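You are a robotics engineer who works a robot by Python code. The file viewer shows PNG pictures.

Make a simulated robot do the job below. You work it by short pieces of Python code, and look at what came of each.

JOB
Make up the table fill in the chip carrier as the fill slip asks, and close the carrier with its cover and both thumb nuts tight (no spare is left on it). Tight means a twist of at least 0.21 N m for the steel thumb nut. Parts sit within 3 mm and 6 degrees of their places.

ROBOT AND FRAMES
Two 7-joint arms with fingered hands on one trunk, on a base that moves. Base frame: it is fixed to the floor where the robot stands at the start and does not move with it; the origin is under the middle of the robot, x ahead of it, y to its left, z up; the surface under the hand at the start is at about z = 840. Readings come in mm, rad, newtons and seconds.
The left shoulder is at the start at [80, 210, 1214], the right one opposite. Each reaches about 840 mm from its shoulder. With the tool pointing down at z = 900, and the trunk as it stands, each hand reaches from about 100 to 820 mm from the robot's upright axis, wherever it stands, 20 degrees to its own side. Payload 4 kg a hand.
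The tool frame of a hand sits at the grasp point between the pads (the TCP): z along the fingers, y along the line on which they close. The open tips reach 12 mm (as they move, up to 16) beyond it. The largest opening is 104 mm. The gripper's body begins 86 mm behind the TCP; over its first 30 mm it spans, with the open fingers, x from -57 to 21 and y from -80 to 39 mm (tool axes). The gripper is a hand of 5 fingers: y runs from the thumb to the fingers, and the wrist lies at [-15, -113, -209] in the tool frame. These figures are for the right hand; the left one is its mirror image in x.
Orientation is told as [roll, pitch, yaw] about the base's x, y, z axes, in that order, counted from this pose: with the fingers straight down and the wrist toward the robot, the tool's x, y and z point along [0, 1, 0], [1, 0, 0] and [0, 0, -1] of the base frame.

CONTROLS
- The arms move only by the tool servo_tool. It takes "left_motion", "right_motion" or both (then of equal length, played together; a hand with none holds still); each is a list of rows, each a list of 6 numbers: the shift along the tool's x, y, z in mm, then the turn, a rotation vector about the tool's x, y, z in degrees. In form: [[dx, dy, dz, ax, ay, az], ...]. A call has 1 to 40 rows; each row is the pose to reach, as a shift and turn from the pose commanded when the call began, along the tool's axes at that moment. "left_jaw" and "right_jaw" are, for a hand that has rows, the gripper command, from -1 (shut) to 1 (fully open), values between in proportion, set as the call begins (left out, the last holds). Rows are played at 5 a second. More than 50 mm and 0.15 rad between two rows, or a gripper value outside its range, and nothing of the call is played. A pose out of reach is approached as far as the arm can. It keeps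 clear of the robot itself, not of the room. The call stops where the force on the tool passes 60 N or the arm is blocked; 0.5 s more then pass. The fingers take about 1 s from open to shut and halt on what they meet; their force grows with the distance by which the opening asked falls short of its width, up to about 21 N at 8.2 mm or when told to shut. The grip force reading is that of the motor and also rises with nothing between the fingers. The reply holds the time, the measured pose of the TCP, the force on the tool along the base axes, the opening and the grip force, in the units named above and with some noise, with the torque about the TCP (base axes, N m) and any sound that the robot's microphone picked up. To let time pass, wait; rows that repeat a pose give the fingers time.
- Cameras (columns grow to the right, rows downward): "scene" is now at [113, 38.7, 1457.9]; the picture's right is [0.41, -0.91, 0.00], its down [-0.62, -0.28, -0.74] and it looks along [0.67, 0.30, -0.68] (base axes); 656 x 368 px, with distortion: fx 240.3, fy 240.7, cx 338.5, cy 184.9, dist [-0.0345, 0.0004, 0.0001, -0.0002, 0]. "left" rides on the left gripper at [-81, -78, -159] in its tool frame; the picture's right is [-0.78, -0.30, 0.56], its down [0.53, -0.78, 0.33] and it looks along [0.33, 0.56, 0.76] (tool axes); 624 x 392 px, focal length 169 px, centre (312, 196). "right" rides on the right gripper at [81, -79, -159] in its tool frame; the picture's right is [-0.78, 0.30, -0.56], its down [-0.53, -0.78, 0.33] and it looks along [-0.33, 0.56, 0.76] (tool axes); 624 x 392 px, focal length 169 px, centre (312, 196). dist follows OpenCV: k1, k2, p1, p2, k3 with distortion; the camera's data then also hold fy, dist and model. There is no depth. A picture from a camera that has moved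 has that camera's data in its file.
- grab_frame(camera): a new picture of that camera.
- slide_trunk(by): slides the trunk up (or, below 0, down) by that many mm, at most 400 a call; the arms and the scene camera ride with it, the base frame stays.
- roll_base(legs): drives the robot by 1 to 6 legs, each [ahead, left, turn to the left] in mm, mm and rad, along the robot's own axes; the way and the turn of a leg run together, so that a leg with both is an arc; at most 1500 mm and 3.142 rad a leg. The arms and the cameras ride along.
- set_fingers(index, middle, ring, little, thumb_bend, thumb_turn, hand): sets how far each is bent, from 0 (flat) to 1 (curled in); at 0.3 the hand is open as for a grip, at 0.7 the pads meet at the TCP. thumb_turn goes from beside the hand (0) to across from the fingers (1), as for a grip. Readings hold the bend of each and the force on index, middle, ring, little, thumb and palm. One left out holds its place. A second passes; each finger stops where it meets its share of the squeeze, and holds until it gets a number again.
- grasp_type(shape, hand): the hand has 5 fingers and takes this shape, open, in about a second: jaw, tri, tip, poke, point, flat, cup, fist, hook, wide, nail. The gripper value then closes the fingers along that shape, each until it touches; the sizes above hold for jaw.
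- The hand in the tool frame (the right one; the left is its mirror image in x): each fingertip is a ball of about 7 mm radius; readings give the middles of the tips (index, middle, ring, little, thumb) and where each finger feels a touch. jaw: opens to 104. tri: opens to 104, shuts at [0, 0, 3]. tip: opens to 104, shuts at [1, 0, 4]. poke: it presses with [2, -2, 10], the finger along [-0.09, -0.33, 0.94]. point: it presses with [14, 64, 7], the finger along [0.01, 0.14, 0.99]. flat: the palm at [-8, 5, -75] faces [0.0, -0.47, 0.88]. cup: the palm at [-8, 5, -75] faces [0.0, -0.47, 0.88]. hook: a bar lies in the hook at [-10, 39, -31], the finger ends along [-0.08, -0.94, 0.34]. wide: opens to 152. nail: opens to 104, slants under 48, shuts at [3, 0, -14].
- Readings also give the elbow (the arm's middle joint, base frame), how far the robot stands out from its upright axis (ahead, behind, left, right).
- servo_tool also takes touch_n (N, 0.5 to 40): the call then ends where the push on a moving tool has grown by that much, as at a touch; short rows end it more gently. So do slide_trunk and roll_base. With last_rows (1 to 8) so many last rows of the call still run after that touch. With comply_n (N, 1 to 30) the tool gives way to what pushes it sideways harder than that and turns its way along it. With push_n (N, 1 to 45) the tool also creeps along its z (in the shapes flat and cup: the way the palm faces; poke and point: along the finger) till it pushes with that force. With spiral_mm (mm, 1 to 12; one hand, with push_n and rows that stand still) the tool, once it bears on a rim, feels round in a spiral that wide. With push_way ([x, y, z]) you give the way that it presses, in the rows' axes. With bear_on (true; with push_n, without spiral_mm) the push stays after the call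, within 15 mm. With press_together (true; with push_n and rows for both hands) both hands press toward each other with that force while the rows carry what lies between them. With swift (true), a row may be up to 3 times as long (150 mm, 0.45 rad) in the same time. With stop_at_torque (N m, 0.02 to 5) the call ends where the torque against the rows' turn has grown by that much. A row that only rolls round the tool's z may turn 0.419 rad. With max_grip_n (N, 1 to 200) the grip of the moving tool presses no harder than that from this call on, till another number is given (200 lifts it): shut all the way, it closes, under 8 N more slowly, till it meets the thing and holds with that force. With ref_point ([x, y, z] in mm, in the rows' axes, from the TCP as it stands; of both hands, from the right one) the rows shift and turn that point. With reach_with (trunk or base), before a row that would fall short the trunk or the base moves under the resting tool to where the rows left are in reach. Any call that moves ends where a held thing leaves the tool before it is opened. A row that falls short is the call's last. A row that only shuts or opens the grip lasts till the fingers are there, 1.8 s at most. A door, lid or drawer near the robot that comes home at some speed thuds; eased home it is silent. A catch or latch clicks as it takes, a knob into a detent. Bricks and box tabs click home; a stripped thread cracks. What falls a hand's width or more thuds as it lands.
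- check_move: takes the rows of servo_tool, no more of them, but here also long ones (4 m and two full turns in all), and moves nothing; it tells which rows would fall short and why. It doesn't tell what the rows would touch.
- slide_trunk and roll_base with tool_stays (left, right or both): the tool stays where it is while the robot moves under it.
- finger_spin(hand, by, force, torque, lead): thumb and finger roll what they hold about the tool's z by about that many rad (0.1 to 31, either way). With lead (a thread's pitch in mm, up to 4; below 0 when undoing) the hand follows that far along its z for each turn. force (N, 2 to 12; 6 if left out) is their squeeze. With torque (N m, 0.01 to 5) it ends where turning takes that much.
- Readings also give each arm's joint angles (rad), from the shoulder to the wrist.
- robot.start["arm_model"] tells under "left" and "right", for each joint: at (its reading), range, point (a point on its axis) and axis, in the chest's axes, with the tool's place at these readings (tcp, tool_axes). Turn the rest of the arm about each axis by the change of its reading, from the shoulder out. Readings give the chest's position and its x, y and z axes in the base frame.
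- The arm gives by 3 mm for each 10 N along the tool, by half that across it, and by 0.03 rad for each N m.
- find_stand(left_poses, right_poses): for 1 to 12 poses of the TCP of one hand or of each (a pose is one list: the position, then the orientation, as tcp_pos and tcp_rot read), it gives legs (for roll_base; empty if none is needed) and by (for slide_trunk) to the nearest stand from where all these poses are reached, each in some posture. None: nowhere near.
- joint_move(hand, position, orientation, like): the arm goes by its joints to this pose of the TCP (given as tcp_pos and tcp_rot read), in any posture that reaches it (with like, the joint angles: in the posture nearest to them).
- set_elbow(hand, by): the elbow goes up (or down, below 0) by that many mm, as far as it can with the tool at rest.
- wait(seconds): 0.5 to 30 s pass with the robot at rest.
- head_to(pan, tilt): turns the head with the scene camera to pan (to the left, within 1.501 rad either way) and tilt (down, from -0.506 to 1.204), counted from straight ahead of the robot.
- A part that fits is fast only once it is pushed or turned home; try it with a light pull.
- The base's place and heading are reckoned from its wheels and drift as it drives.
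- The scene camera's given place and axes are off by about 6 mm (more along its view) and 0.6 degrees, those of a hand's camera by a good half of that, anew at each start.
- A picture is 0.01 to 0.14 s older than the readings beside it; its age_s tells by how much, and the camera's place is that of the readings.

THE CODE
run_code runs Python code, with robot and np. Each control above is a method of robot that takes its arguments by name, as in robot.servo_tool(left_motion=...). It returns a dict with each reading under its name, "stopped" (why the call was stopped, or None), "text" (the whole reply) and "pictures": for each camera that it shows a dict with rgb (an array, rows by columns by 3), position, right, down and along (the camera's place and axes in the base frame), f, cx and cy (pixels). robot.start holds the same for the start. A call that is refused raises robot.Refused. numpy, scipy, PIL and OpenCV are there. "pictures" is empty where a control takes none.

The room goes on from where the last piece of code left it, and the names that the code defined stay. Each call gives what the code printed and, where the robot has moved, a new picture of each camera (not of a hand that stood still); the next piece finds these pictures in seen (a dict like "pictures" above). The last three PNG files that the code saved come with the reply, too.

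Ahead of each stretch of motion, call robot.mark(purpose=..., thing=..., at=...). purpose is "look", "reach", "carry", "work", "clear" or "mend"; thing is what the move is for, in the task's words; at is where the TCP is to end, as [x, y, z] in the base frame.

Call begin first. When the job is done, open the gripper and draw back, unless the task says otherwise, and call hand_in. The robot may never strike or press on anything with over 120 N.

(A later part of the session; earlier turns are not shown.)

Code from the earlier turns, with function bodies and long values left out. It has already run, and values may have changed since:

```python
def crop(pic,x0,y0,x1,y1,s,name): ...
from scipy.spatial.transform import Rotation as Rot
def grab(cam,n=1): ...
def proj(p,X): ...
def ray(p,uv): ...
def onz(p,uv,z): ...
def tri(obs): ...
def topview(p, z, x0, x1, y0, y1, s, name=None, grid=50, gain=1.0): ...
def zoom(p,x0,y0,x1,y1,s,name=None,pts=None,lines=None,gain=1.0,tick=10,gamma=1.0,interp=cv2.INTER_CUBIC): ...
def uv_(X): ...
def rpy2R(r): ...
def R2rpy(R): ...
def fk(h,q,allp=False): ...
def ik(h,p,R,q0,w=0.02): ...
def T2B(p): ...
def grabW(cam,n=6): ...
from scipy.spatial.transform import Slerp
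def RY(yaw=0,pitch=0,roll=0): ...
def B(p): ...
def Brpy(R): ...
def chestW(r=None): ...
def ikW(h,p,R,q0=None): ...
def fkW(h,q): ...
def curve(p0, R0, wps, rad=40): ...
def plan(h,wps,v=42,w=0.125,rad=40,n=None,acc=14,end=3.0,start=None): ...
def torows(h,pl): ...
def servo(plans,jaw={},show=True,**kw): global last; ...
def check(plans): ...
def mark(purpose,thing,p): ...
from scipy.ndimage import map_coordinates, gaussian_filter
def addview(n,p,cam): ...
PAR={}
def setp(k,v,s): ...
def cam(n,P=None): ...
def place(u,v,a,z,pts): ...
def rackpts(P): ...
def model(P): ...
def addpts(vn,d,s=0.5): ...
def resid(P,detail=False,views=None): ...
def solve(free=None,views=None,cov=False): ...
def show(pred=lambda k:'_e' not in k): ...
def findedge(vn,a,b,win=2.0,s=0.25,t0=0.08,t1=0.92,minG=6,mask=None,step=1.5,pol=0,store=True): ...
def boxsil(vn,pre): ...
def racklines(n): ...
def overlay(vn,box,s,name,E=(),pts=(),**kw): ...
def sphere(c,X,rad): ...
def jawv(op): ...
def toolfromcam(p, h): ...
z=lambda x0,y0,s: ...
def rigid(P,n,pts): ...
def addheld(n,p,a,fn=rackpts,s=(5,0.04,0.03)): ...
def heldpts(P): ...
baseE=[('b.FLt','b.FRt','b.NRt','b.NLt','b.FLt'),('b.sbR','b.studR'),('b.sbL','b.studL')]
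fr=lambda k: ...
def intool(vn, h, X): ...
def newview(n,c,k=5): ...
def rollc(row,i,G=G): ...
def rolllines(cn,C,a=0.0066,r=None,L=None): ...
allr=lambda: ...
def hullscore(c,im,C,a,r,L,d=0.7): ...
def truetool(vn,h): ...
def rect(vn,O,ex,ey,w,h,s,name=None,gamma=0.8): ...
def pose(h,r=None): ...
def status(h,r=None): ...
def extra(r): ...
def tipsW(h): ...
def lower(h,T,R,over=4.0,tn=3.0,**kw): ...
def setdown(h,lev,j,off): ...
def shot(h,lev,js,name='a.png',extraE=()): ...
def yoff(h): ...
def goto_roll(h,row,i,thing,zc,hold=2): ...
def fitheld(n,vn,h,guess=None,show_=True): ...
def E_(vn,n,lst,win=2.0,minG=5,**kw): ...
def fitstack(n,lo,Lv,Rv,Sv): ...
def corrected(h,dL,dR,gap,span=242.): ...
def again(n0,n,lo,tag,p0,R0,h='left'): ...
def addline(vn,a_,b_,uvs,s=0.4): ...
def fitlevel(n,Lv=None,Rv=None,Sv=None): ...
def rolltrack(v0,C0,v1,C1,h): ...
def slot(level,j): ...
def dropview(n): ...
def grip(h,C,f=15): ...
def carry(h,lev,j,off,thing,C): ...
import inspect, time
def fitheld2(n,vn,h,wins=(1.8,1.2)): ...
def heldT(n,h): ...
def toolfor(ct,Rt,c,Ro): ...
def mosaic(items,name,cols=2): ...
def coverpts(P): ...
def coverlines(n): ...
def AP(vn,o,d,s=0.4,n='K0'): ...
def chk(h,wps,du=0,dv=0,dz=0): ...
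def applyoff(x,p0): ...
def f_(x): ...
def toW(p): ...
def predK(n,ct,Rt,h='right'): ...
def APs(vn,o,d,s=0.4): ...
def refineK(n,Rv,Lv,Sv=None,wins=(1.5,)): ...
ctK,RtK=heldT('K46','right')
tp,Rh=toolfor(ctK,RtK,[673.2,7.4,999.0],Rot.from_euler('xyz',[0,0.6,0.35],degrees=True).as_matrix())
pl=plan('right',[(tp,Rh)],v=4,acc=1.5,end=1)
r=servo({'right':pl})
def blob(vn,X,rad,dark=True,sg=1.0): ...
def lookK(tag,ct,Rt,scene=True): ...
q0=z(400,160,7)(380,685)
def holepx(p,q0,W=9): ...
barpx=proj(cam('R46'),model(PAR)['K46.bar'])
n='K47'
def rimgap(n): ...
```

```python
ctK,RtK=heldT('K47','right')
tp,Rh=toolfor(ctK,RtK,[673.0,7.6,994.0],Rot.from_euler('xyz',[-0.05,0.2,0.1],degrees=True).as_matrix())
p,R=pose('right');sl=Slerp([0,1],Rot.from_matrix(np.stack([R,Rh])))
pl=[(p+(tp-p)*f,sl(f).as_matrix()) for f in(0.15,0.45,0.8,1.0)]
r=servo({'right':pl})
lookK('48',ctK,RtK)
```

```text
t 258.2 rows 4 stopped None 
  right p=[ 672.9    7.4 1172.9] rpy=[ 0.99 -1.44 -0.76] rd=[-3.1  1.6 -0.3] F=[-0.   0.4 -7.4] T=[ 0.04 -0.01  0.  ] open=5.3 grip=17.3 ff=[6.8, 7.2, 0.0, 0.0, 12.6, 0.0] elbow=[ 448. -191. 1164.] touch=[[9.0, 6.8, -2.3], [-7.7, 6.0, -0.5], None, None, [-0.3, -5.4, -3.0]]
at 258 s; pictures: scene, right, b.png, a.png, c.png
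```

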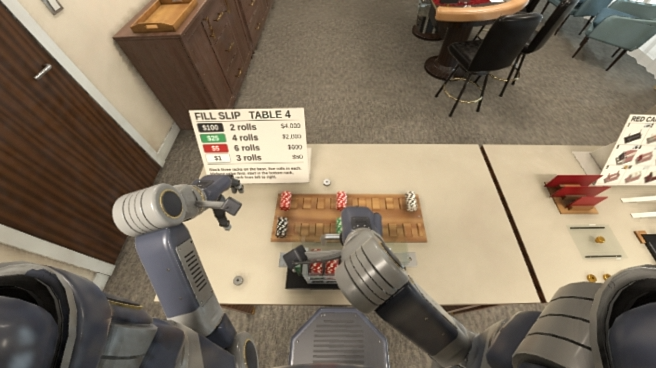

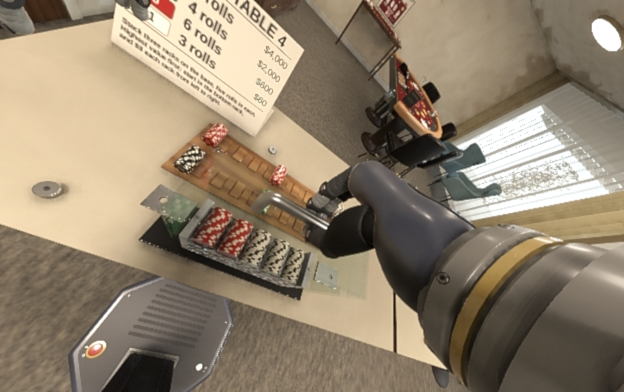

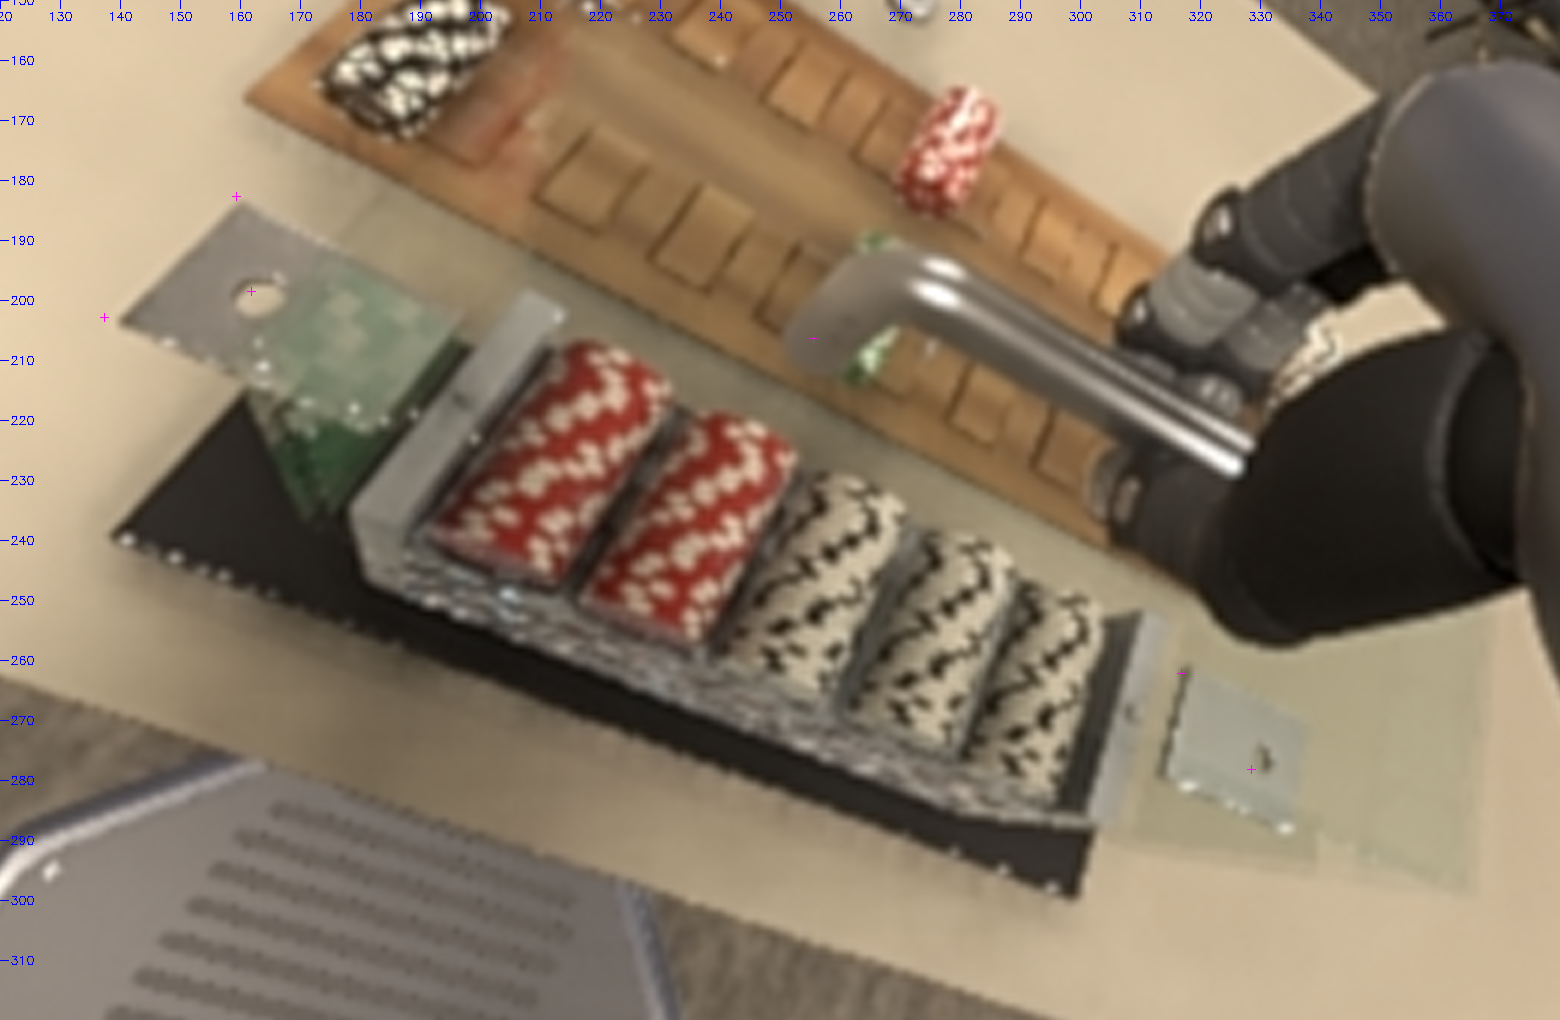

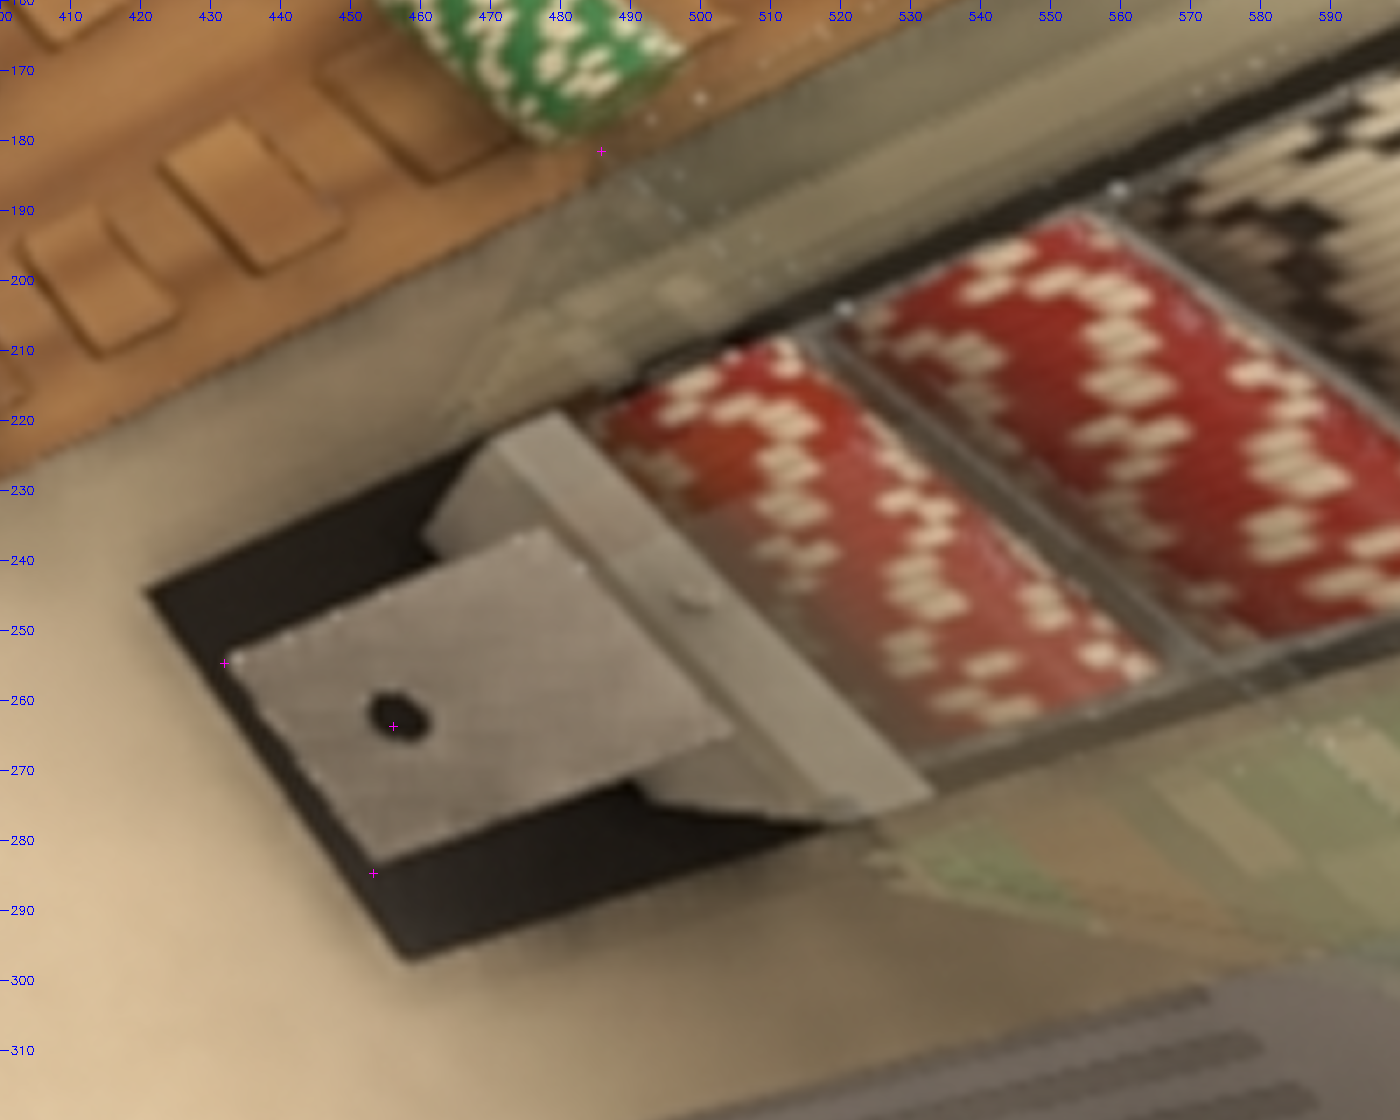

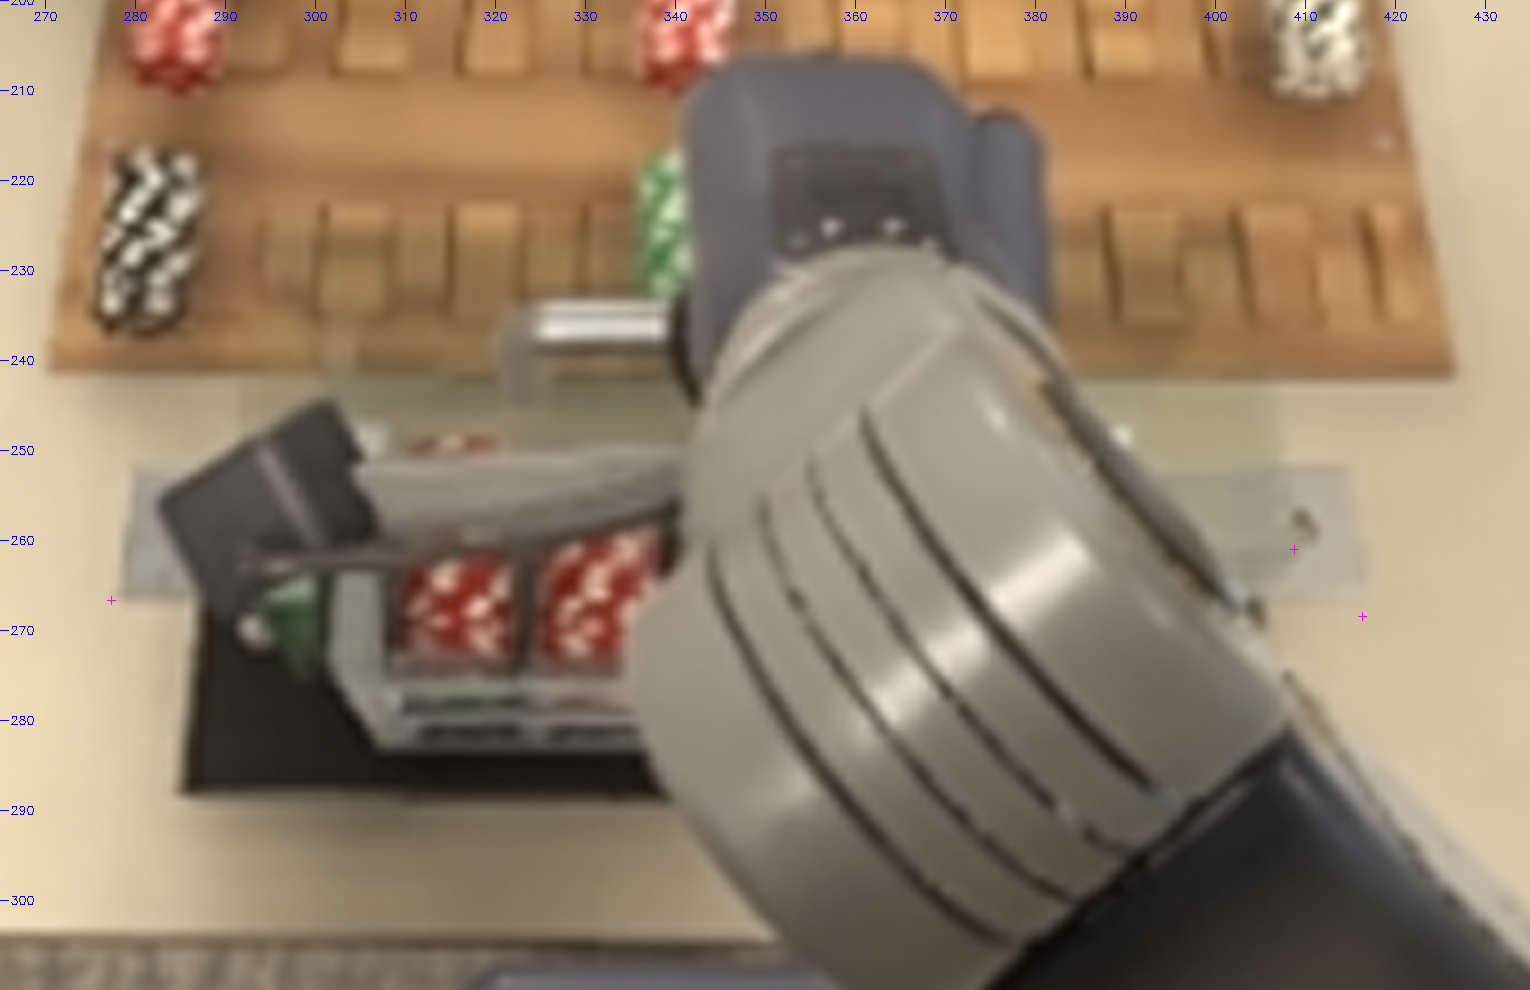

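```python
n='K48'
AP('R48',(120,150,6),dict(holeL=(259,295),LFto=(243,202),LNto=(116,323),LNti=(372,431),LFti=(469,309),holeR=(1259,759),RFti=(1191,667),RNti=(1165,780),RFto=(1308,722),RNto=(1289,835)),n=n)
AP('R48',(120,150,6),dict(postL=(818,339)),0.8,n=n);addpts('R48',{n+'.bar':barpx},0.6)
APs('R48',(120,150,6),{'H37.LFot':(526,289),'H37.LFit':(565,309),'H37.RFot':(1170,622),'H37.RFit':(1143,611),'b.NLt':(108,536),'b.NRt':(1078,900)},0.5)
AP('L48',(400,160,7),dict(holeL=(398,717),LFto=(225,656),LNto=(374,865),LFti=(545,524),LNti=(735,735)),n=n)
APs('L48',(400,160,7),{'b.FLt':(143,593),'b.NLt':(409,965),'H37.LFit':(556,409),'H37.LNit':(935,792),'H6.LFob':(421,535)},0.5)
AP('S48',(265,200,9),dict(LFto=(135,466),LNto=(120,598),RFto=(1347,467),RNto=(1368,599),holeR=(1303,530)),0.5,n=n)
APs('S48',(265,200,9),{'b.NLb':(179,795)},0.5)
dL,dR=refineK(n,'R48','L48','S48');rimgap(n)
```

```text
K48_u=672.86(0.30)  K48_v=7.63(0.21)  K48_z=994.98(0.54)  K48_a=0.56(0.09)  K48_rx=-0.21(0.12)  K48_ry=0.26(0.22)
hole-stud L [ -0.6   0.4 141.1] R [  0.1   0.2 142.4]
('R48', 'K48.LNti') [-0.8  0.5]
('R48', 'H37.RFit') [ 0.3 -0.8]
('L48', 'K48.holeL') [-0.8  0.1]
('L48', 'K48.LFti') [-1.5  0.1]
in tool [array([ 0.9,  1.1, -9.7]), array([172.3,  -8.5, 181.8]), array([-178.3,   -0.4,  174.7])] tool err [-0.1  0.1  0.5]
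LFot gap to outer wall u,v: 4.6 6.9 depth -5.6
LNot gap to outer wall u,v: 5.6 6.5 depth -6.0
RFot gap to outer wall u,v: 5.9 7.6 depth -6.1
RNot gap to outer wall u,v: 4.3 8.0 depth -6.5
at 258 s; pictures: none, as the robot has not moved
```

```python
ctK,RtK=heldT('K48','right')
mark('carry','cover',[673.0,7.5,1031])
r=robot.slide_trunk(by=-114,touch_n=3.0);last=r
print(r['clock'],r['stopped'],r['chest position'],extra(r));print(status('right'))
def lookK(tag,ct,Rt,Lbox=(390,170,590,330),Sbox=(265,210,435,320)):
    Rv,Lv=newview('R'+tag,'right',4),newview('L'+tag,'left',4);Sv=newview('S'+tag,'scene',4)
    predK('K'+tag,ct,Rt)
    overlay(Rv,(120,150,380,320),6,'b.png',[],['K'+tag+'.'+k for k in('holeL','holeR','LFto','LNto','postL','RFti')],gamma=0.9)
    overlay(Lv,Lbox,7,'a.png',[],['K'+tag+'.'+k for k in('holeL','LFto','LNto','LFt')]+['b.studL'],gamma=0.9)
    overlay(Sv,Sbox,9,'c.png',[],['K'+tag+'.'+k for k in('holeR','LNto','RNto')],gamma=0.9)
lookK('49',ctK,RtK)
```

```text
265.8 None [358.6, 120.6, 1349.4] 
right p=[ 672.4    7.8 1059.1] rpy=[ 1.   -1.46 -0.57] rd=[-2.3  0.3 -1.7] F=[-0.1  0.3 -6.5] T=[-0.    0.02  0.02] open=4.0 grip=18.2 ff=[7.4, 7.1, 0.0, 0.0, 12.4, 0.1] elbow=[ 447. -194. 1051.] touch=[[9.2, 7.1, -1.6], [-7.6, 6.4, -1.0], None, None, [0.0, -4.0, -4.2]]
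at 266 s; pictures: scene, right, left, b.png, a.png, c.png
```

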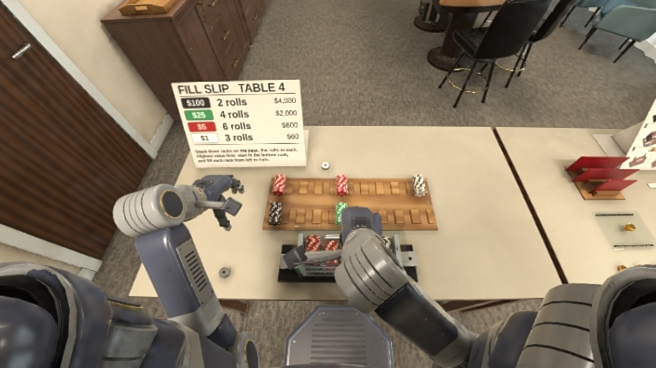

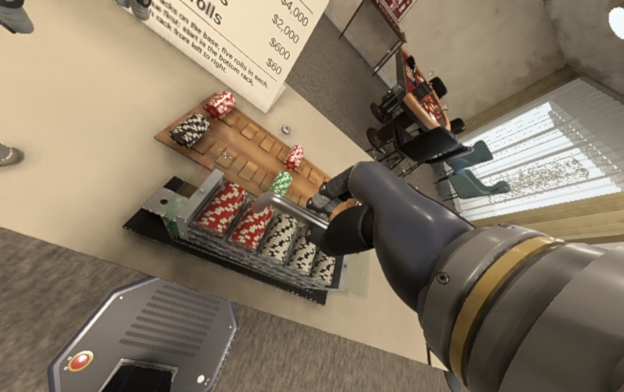

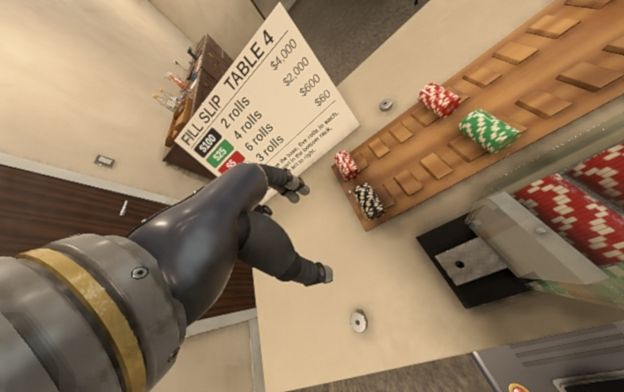

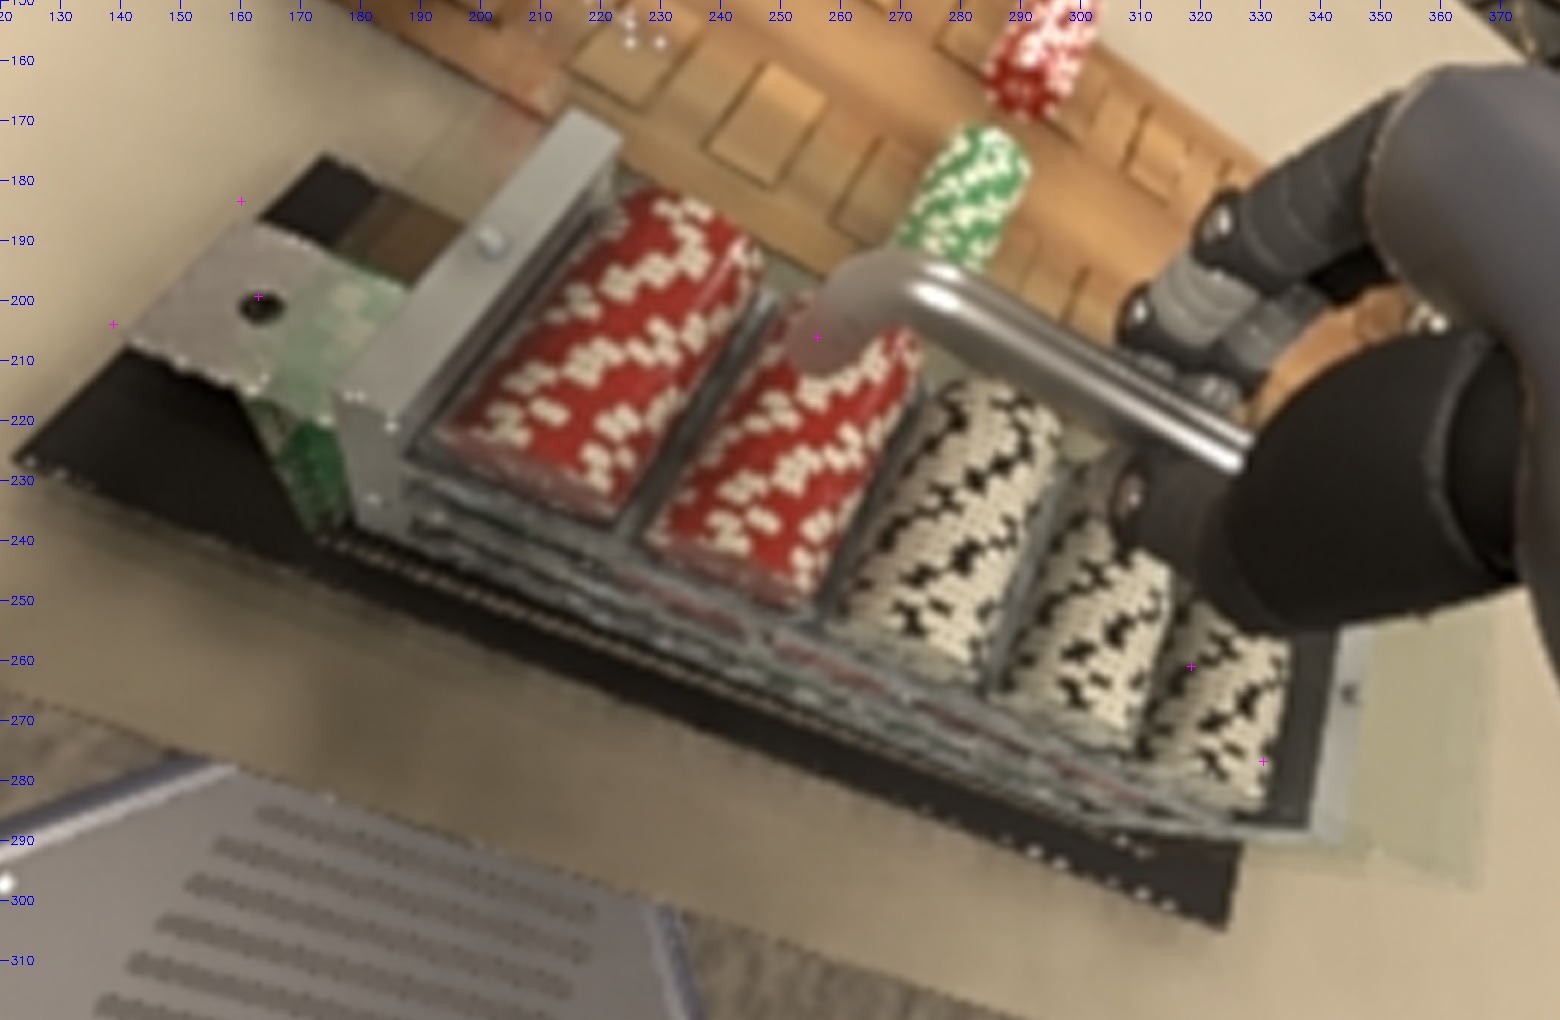

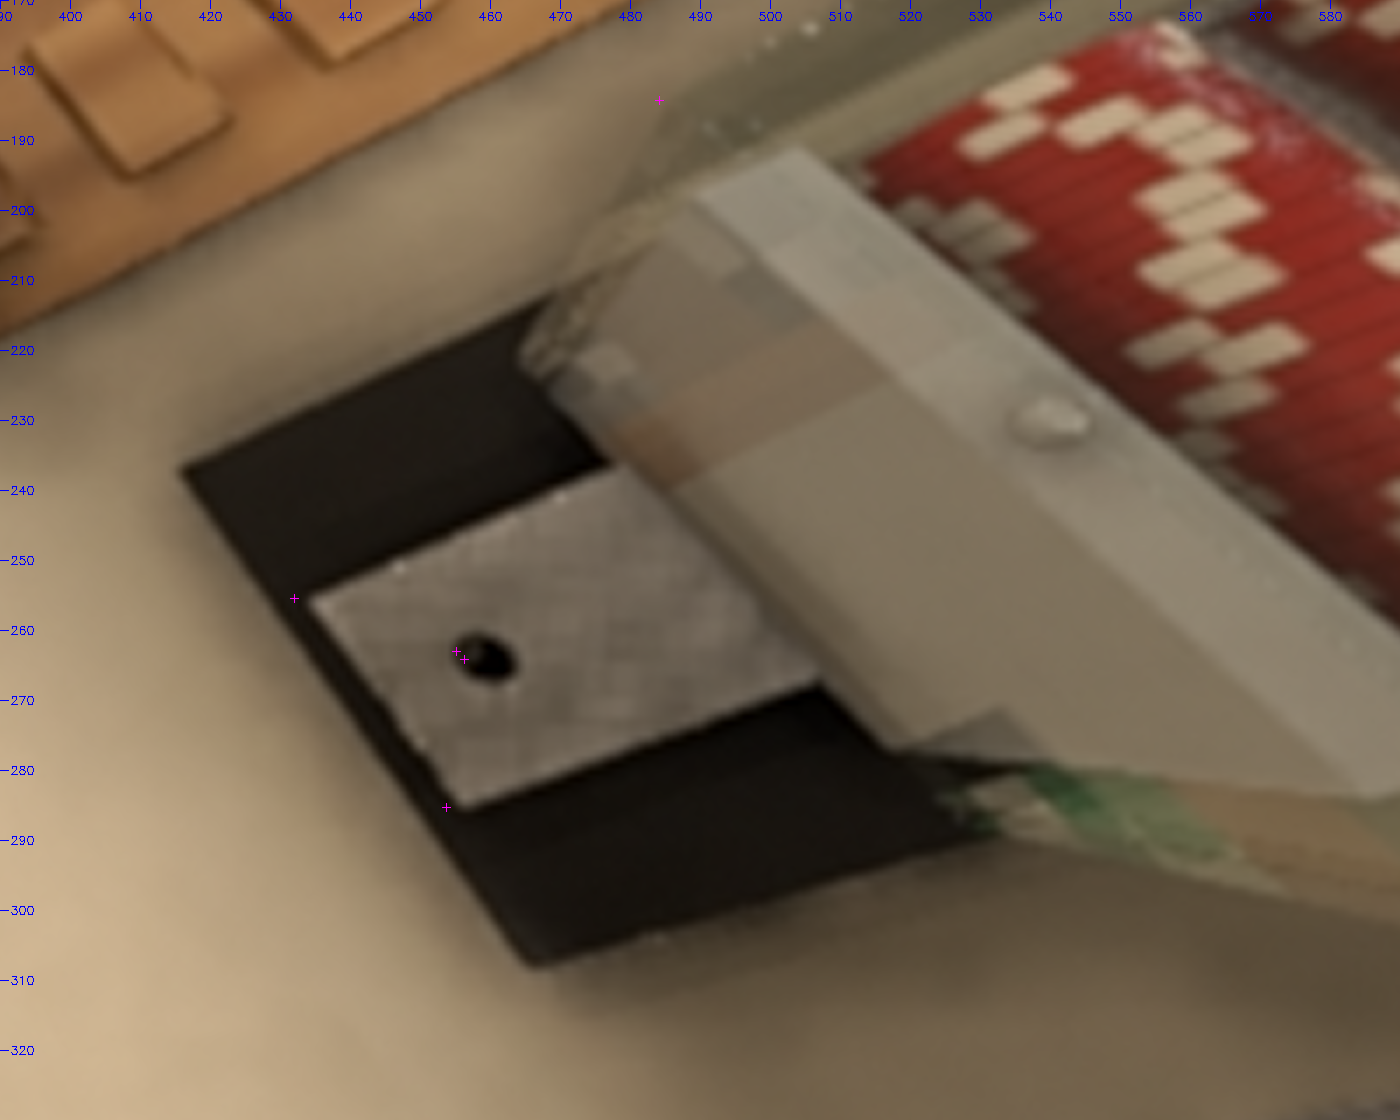

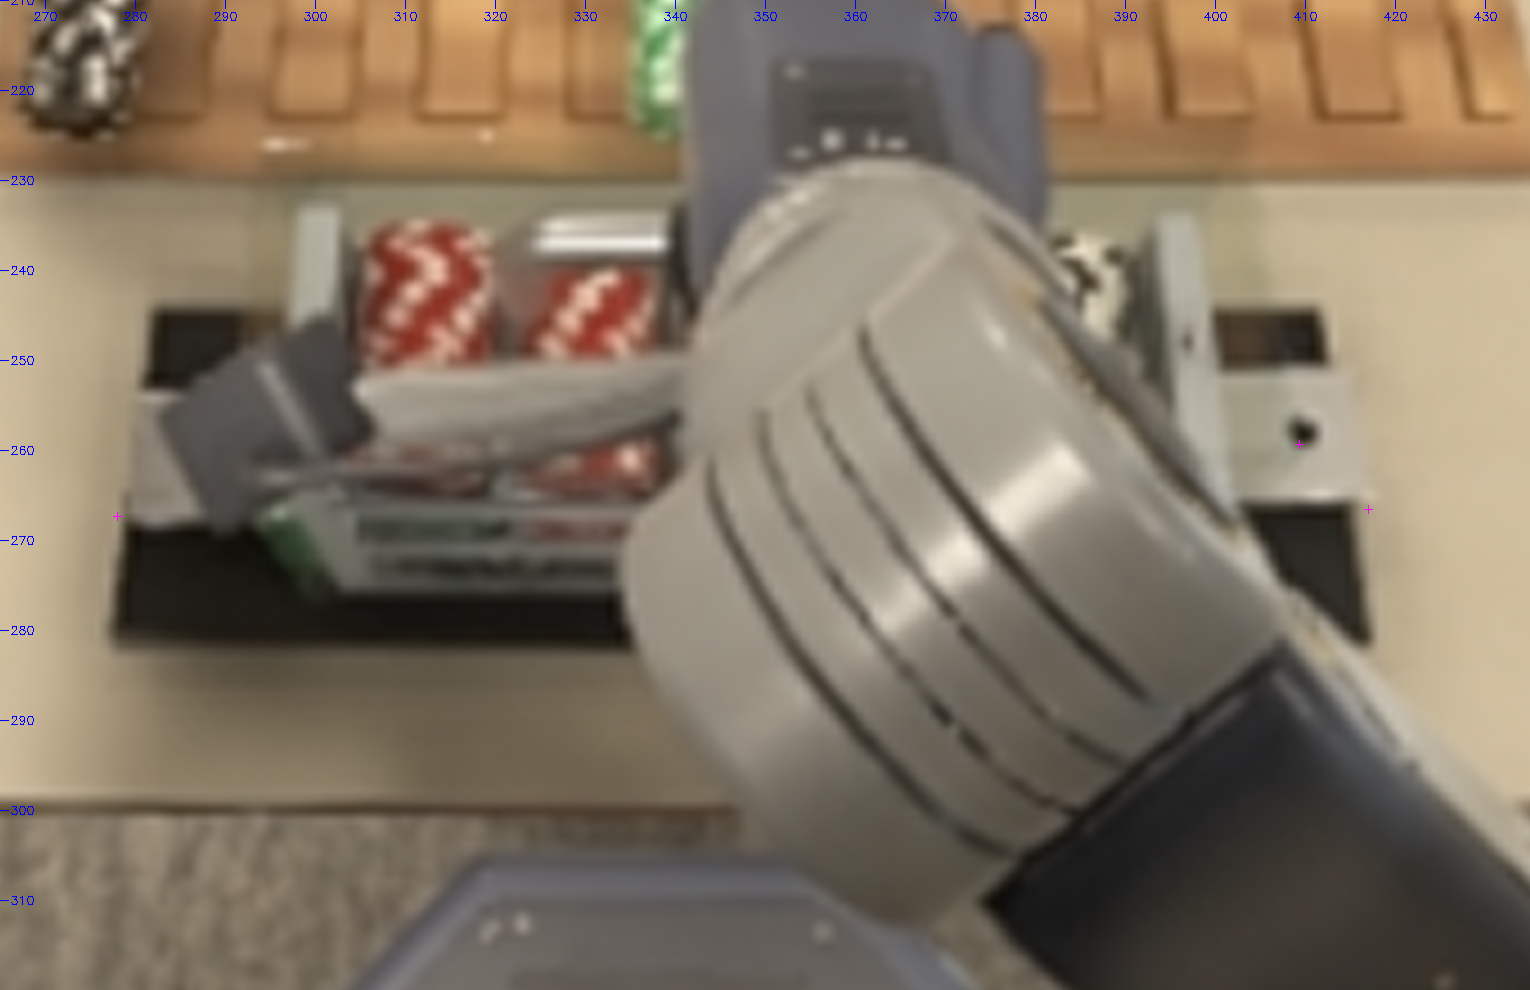

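```python
n='K49'
AP('R49',(120,150,6),dict(holeL=(262,306),LFto=(250,220),LNto=(124,338)),n=n)
AP('R49',(120,150,6),dict(postL=(820,340)),0.8,n=n);addpts('R49',{n+'.bar':barpx},0.7)
APs('R49',(120,150,6),{'H37.LFot':(574,108),'H37.LFit':(626,137),'b.FLt':(325,153),'b.NLt':(10,458),'b.NRt':(1227,932)},0.5)
AP('L49',(390,170,7),dict(holeL=(486,657),LFto=(309,598),LNto=(465,809),LNti=(821,680)),n=n)
APs('L49',(390,170,7),{'b.FLt':(178,468),'b.NLt':(535,972),'H37.LFit':(795,147),'H37.LFot':(691,195)},0.5)
AP('S49',(265,210,9),dict(LFto=(137,391),LNto=(131,527),RFto=(1348,367),RNto=(1366,501),holeR=(1302,432)),0.35,n=n)
APs('S49',(265,210,9),{'b.NLb':(110,649),'b.FLt':(152,310),'b.FRt':(1319,310)},0.35)
vs=['R49','L49','S49'];fr=lambda k:k.startswith(tuple([n+'_']+[v+'_' for v in vs]))
solve(fr,views=vs)
E_('L49',n,[('LFto','LNto'),('LFto','LFti',0.05,0.8),('LNto','LNti',0.1,0.9)],1.5,minG=10);E_('L49','b',[('FLt','NLt'),('FLt','FRt',0.01,0.12)],1.5,minG=20)
solve(fr,views=vs);show(lambda k:k.startswith(n+'_'));M=model(PAR)
dL=M[n+'.hbL']-M['b.studL'];dR=M[n+'.hbR']-M['b.studR'];print('hole-studtop L',dL.round(1),'R',dR.round(1))
print([intool('R49','right',M[n+'.'+k]).round(1) for k in('bar','hbL','hbR')])
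for k,e in resid(PAR,True,vs).items():
    if (np.abs(e).max() if len(k)==2 else abs(e[0]))>0.6: print(k,e.round(1))
def circ(c,r,n=24): return [np.array(c)+[r*np.cos(a),r*np.sin(a),0] for a in np.linspace(0,2*np.pi,n)]
zoom(cam('L49'),440,245,480,285,25,'a.png',lines=[circ(M['b.studL'],4),circ(M[n+'.holeL'],4.5)],gamma=0.5)
zoom(cam('L49'),440,245,480,285,25,'b.png',gamma=0.5)
```

```text
K49_u=672.73(0.44)  K49_v=5.91(0.21)  K49_z=879.20(1.10)  K49_a=1.43(0.14)  K49_rx=-0.68(0.27)  K49_ry=0.37(0.31)
hole-studtop L [-3.4 -1.4  3.3] R [ 2.7 -1.5  7.5]
[array([ 0.5,  2. , -8.1]), array([170.1, -10.1, 184.8]), array([-180.3,    2.4,  174.7])]
('R49', 'K49.LFto') [-0.6 -0.8]
('L49', 'K49.holeL') [-1.   0.4]
('L49', 'b.NLt') [-0.8  0. ]
('S49', 'K49.LNto') [-0.8 -0.4]
('S49', 'b.NLb') [0.6 0.1]
at 266 s; pictures: a.png, b.png
```

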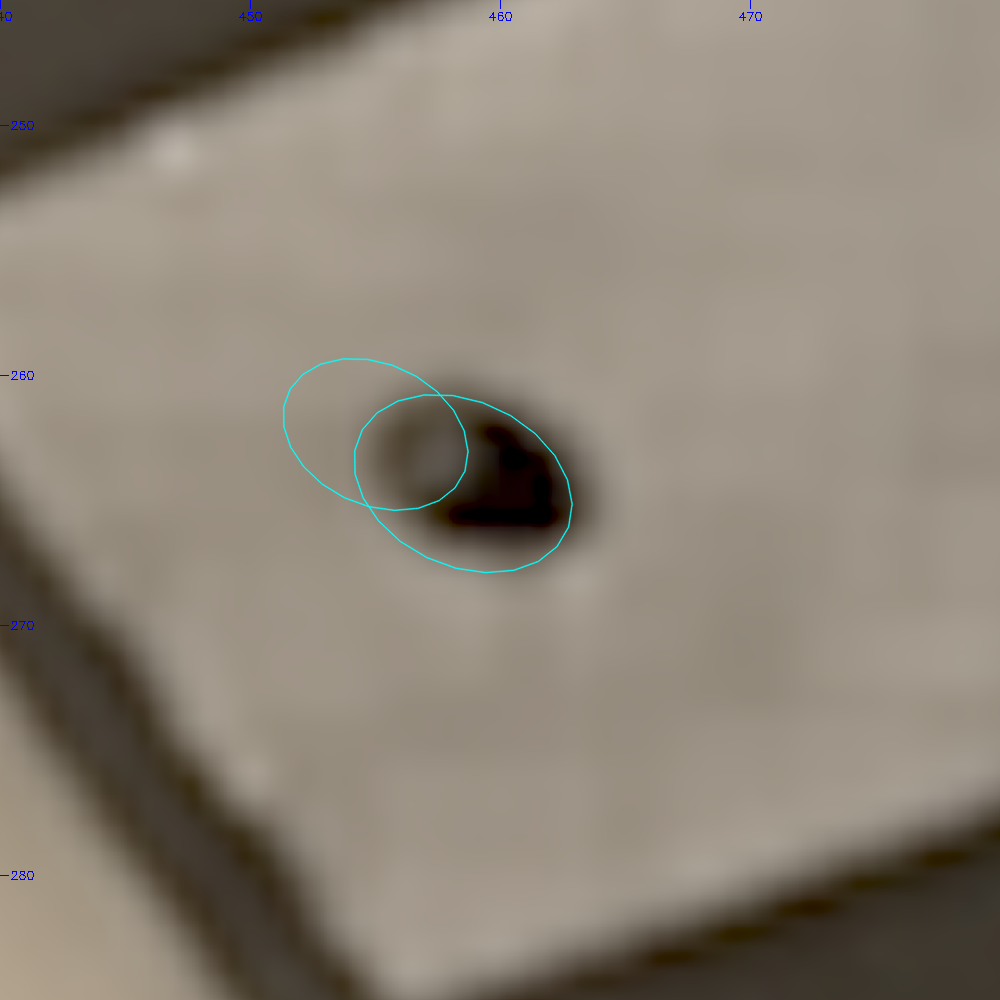

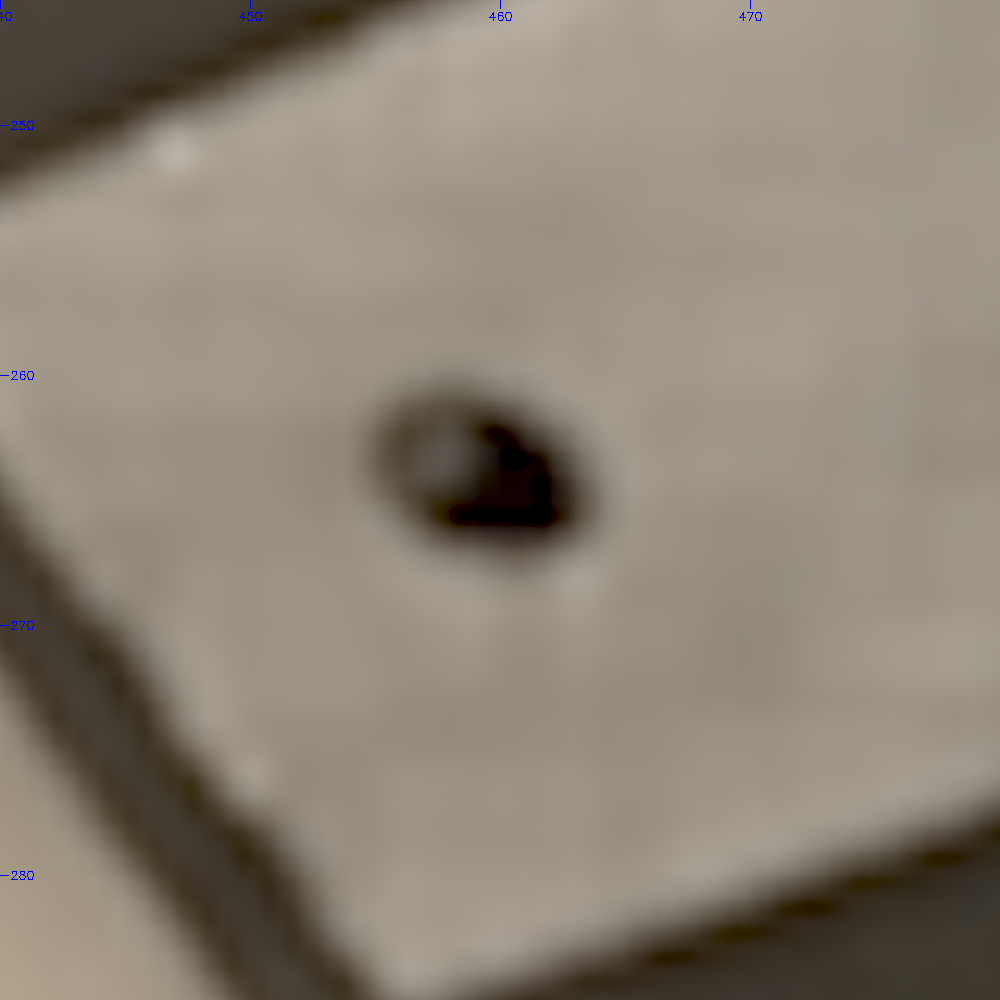

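```python
ctK,RtK=heldT('K49','right')
p,R=pose('right');Rh=Rot.from_euler('z',-0.7,degrees=True).as_matrix()@R;tp=p+[0.4,1.6,-1.0]
sl=Slerp([0,1],Rot.from_matrix(np.stack([R,Rh])))
pl=[(p+(tp-p)*f,sl(f).as_matrix()) for f in(0.3,0.7,1.0)]
r=servo({'right':pl})
Rv,Lv,Sv=newview('R50','right',4),newview('L50','left',4),newview('S50','scene',4)
zoom(cam('L50'),425,240,505,300,15,'a.png',gamma=0.6)
mosaic([('S49',(395,240,425,285),20,None),('S50',(395,240,425,285),20,None)],'c.png')
```

```text
t 266.8 rows 3 stopped None 
  right p=[ 673.6    8.5 1058.5] rpy=[ 0.89 -1.87 -1.15] rd=[-3.4  1.9 -1. ] F=[ 0.6  0.3 -6.6] T=[ 0.01  0.06 -0.04] open=4.0 grip=17.4 ff=[7.2, 7.4, 0.1, 0.0, 12.3, 0.0] elbow=[ 447. -194. 1051.] touch=[[9.3, 7.7, -1.5], [-8.1, 6.5, -0.9], None, None, [-0.5, -3.8, -4.1]]
at 267 s; pictures: scene, a.png, c.png
```

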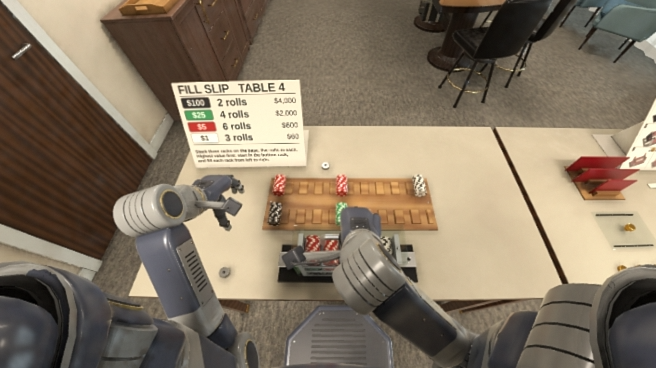

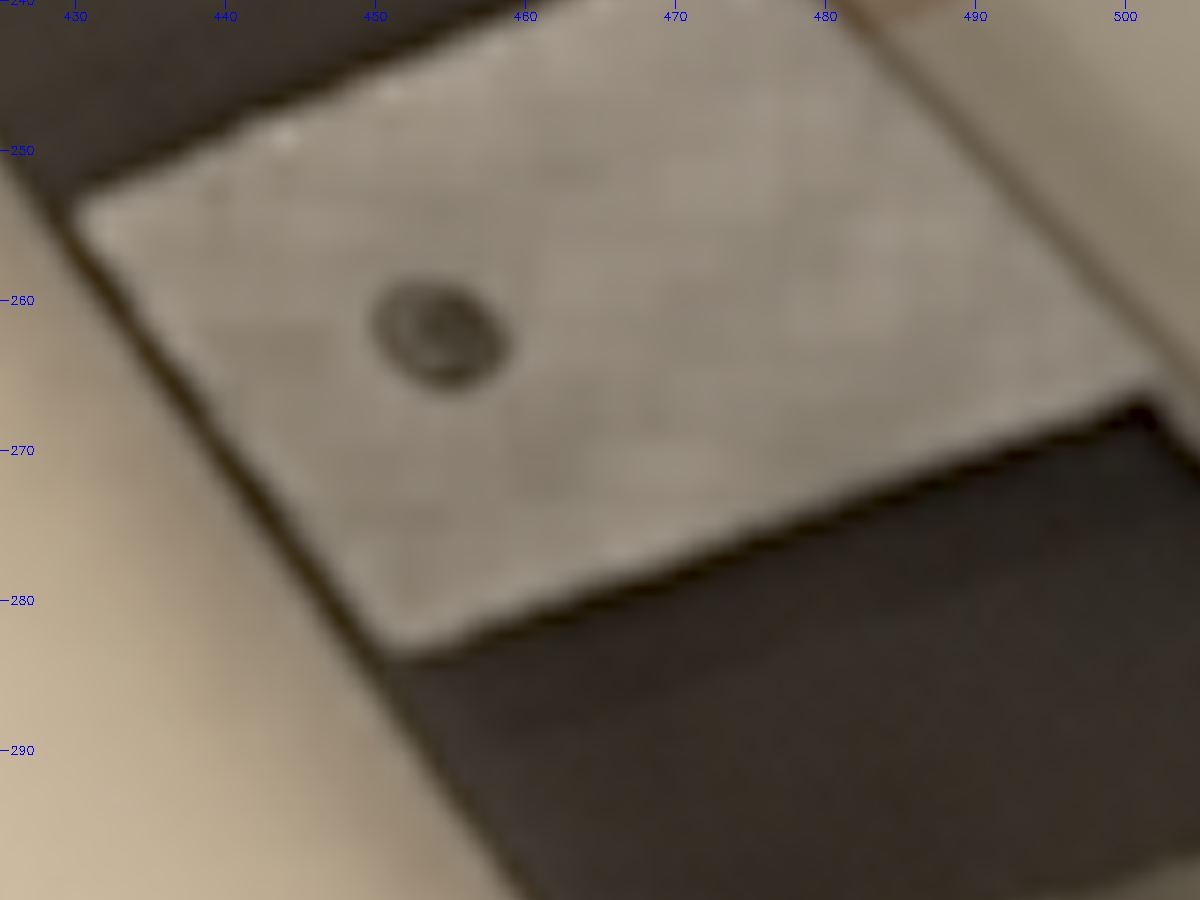

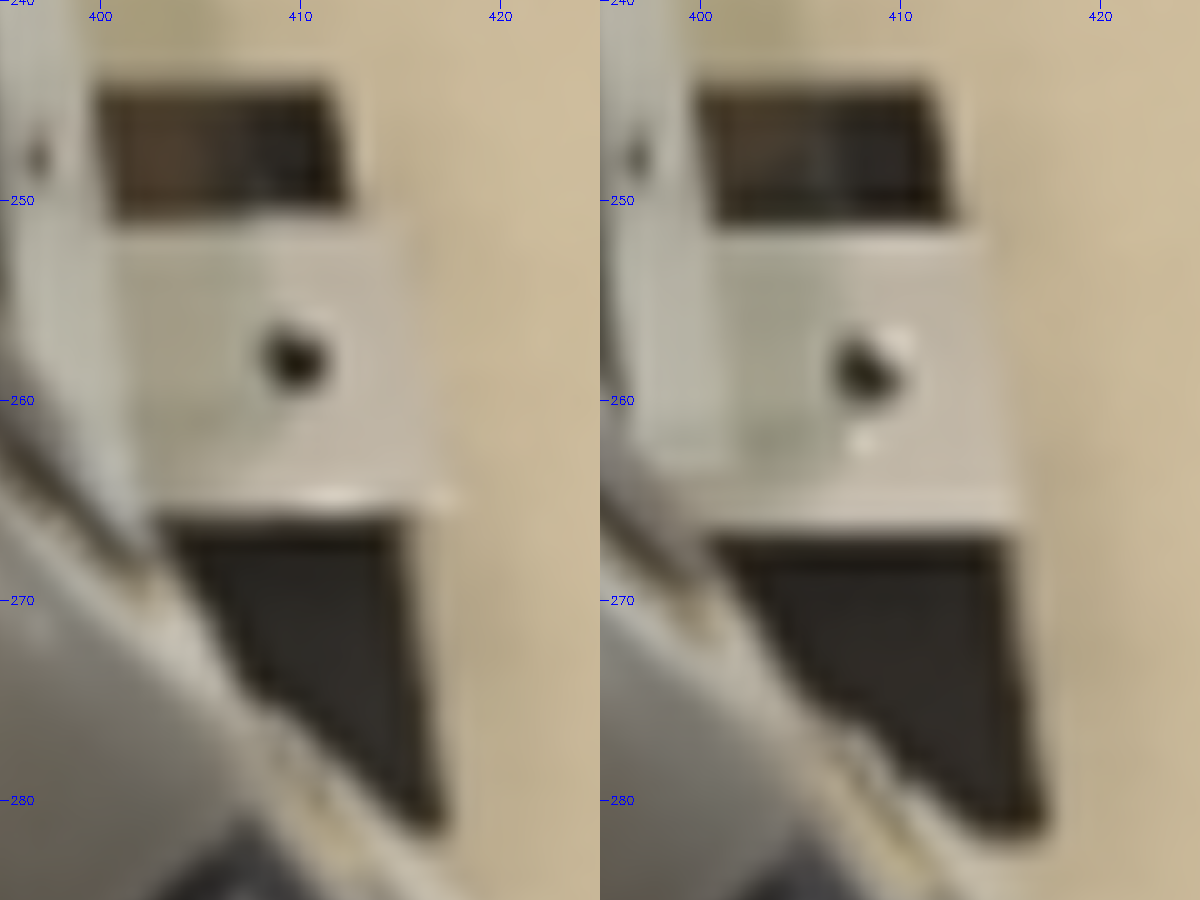

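```python
r=robot.slide_trunk(by=-31,touch_n=4.5);last=r
print(r['clock'],r['stopped'],r['chest position'],extra(r));print(status('right'))
Rv,Lv,Sv=newview('R51','right',4),newview('L51','left',4),newview('S51','scene',4)
addheld('K51',[673.1,7.3,853.2],np.radians(0.44),fn=coverpts,s=(3,0.02,0.02))
overlay(Rv,(120,150,380,320),6,'b.png',coverlines('K51'),['K51.holeL'],gamma=0.9)
overlay(Lv,(390,170,590,330),7,'a.png',coverlines('K51'),['K51.holeL','b.studL'],gamma=0.8)
overlay(Sv,(265,210,435,320),9,'c.png',coverlines('K51'),[],gamma=0.9)
```

```text
268.4 the force on the tool changed by as much as was asked; the commanded pose is now the measured one [357.7, 119.2, 1337.8] 
right p=[ 673.5    9.4 1048.2] rpy=[ 0.9  -1.81 -1.16] rd=[-2.2  0.5 -1.6] F=[-0.1 -0.8 -6.7] T=[-0.01  0.03 -0.01] open=3.6 grip=18.3 ff=[8.5, 5.0, 0.0, 0.1, 12.3, 0.0] elbow=[ 450. -190. 1037.] touch=[[9.6, 7.6, -4.6], [-8.9, 5.5, -4.3], None, None, [0.1, -3.6, -5.9]]
at 268 s; pictures: scene, right, left, b.png, a.png, c.png
```

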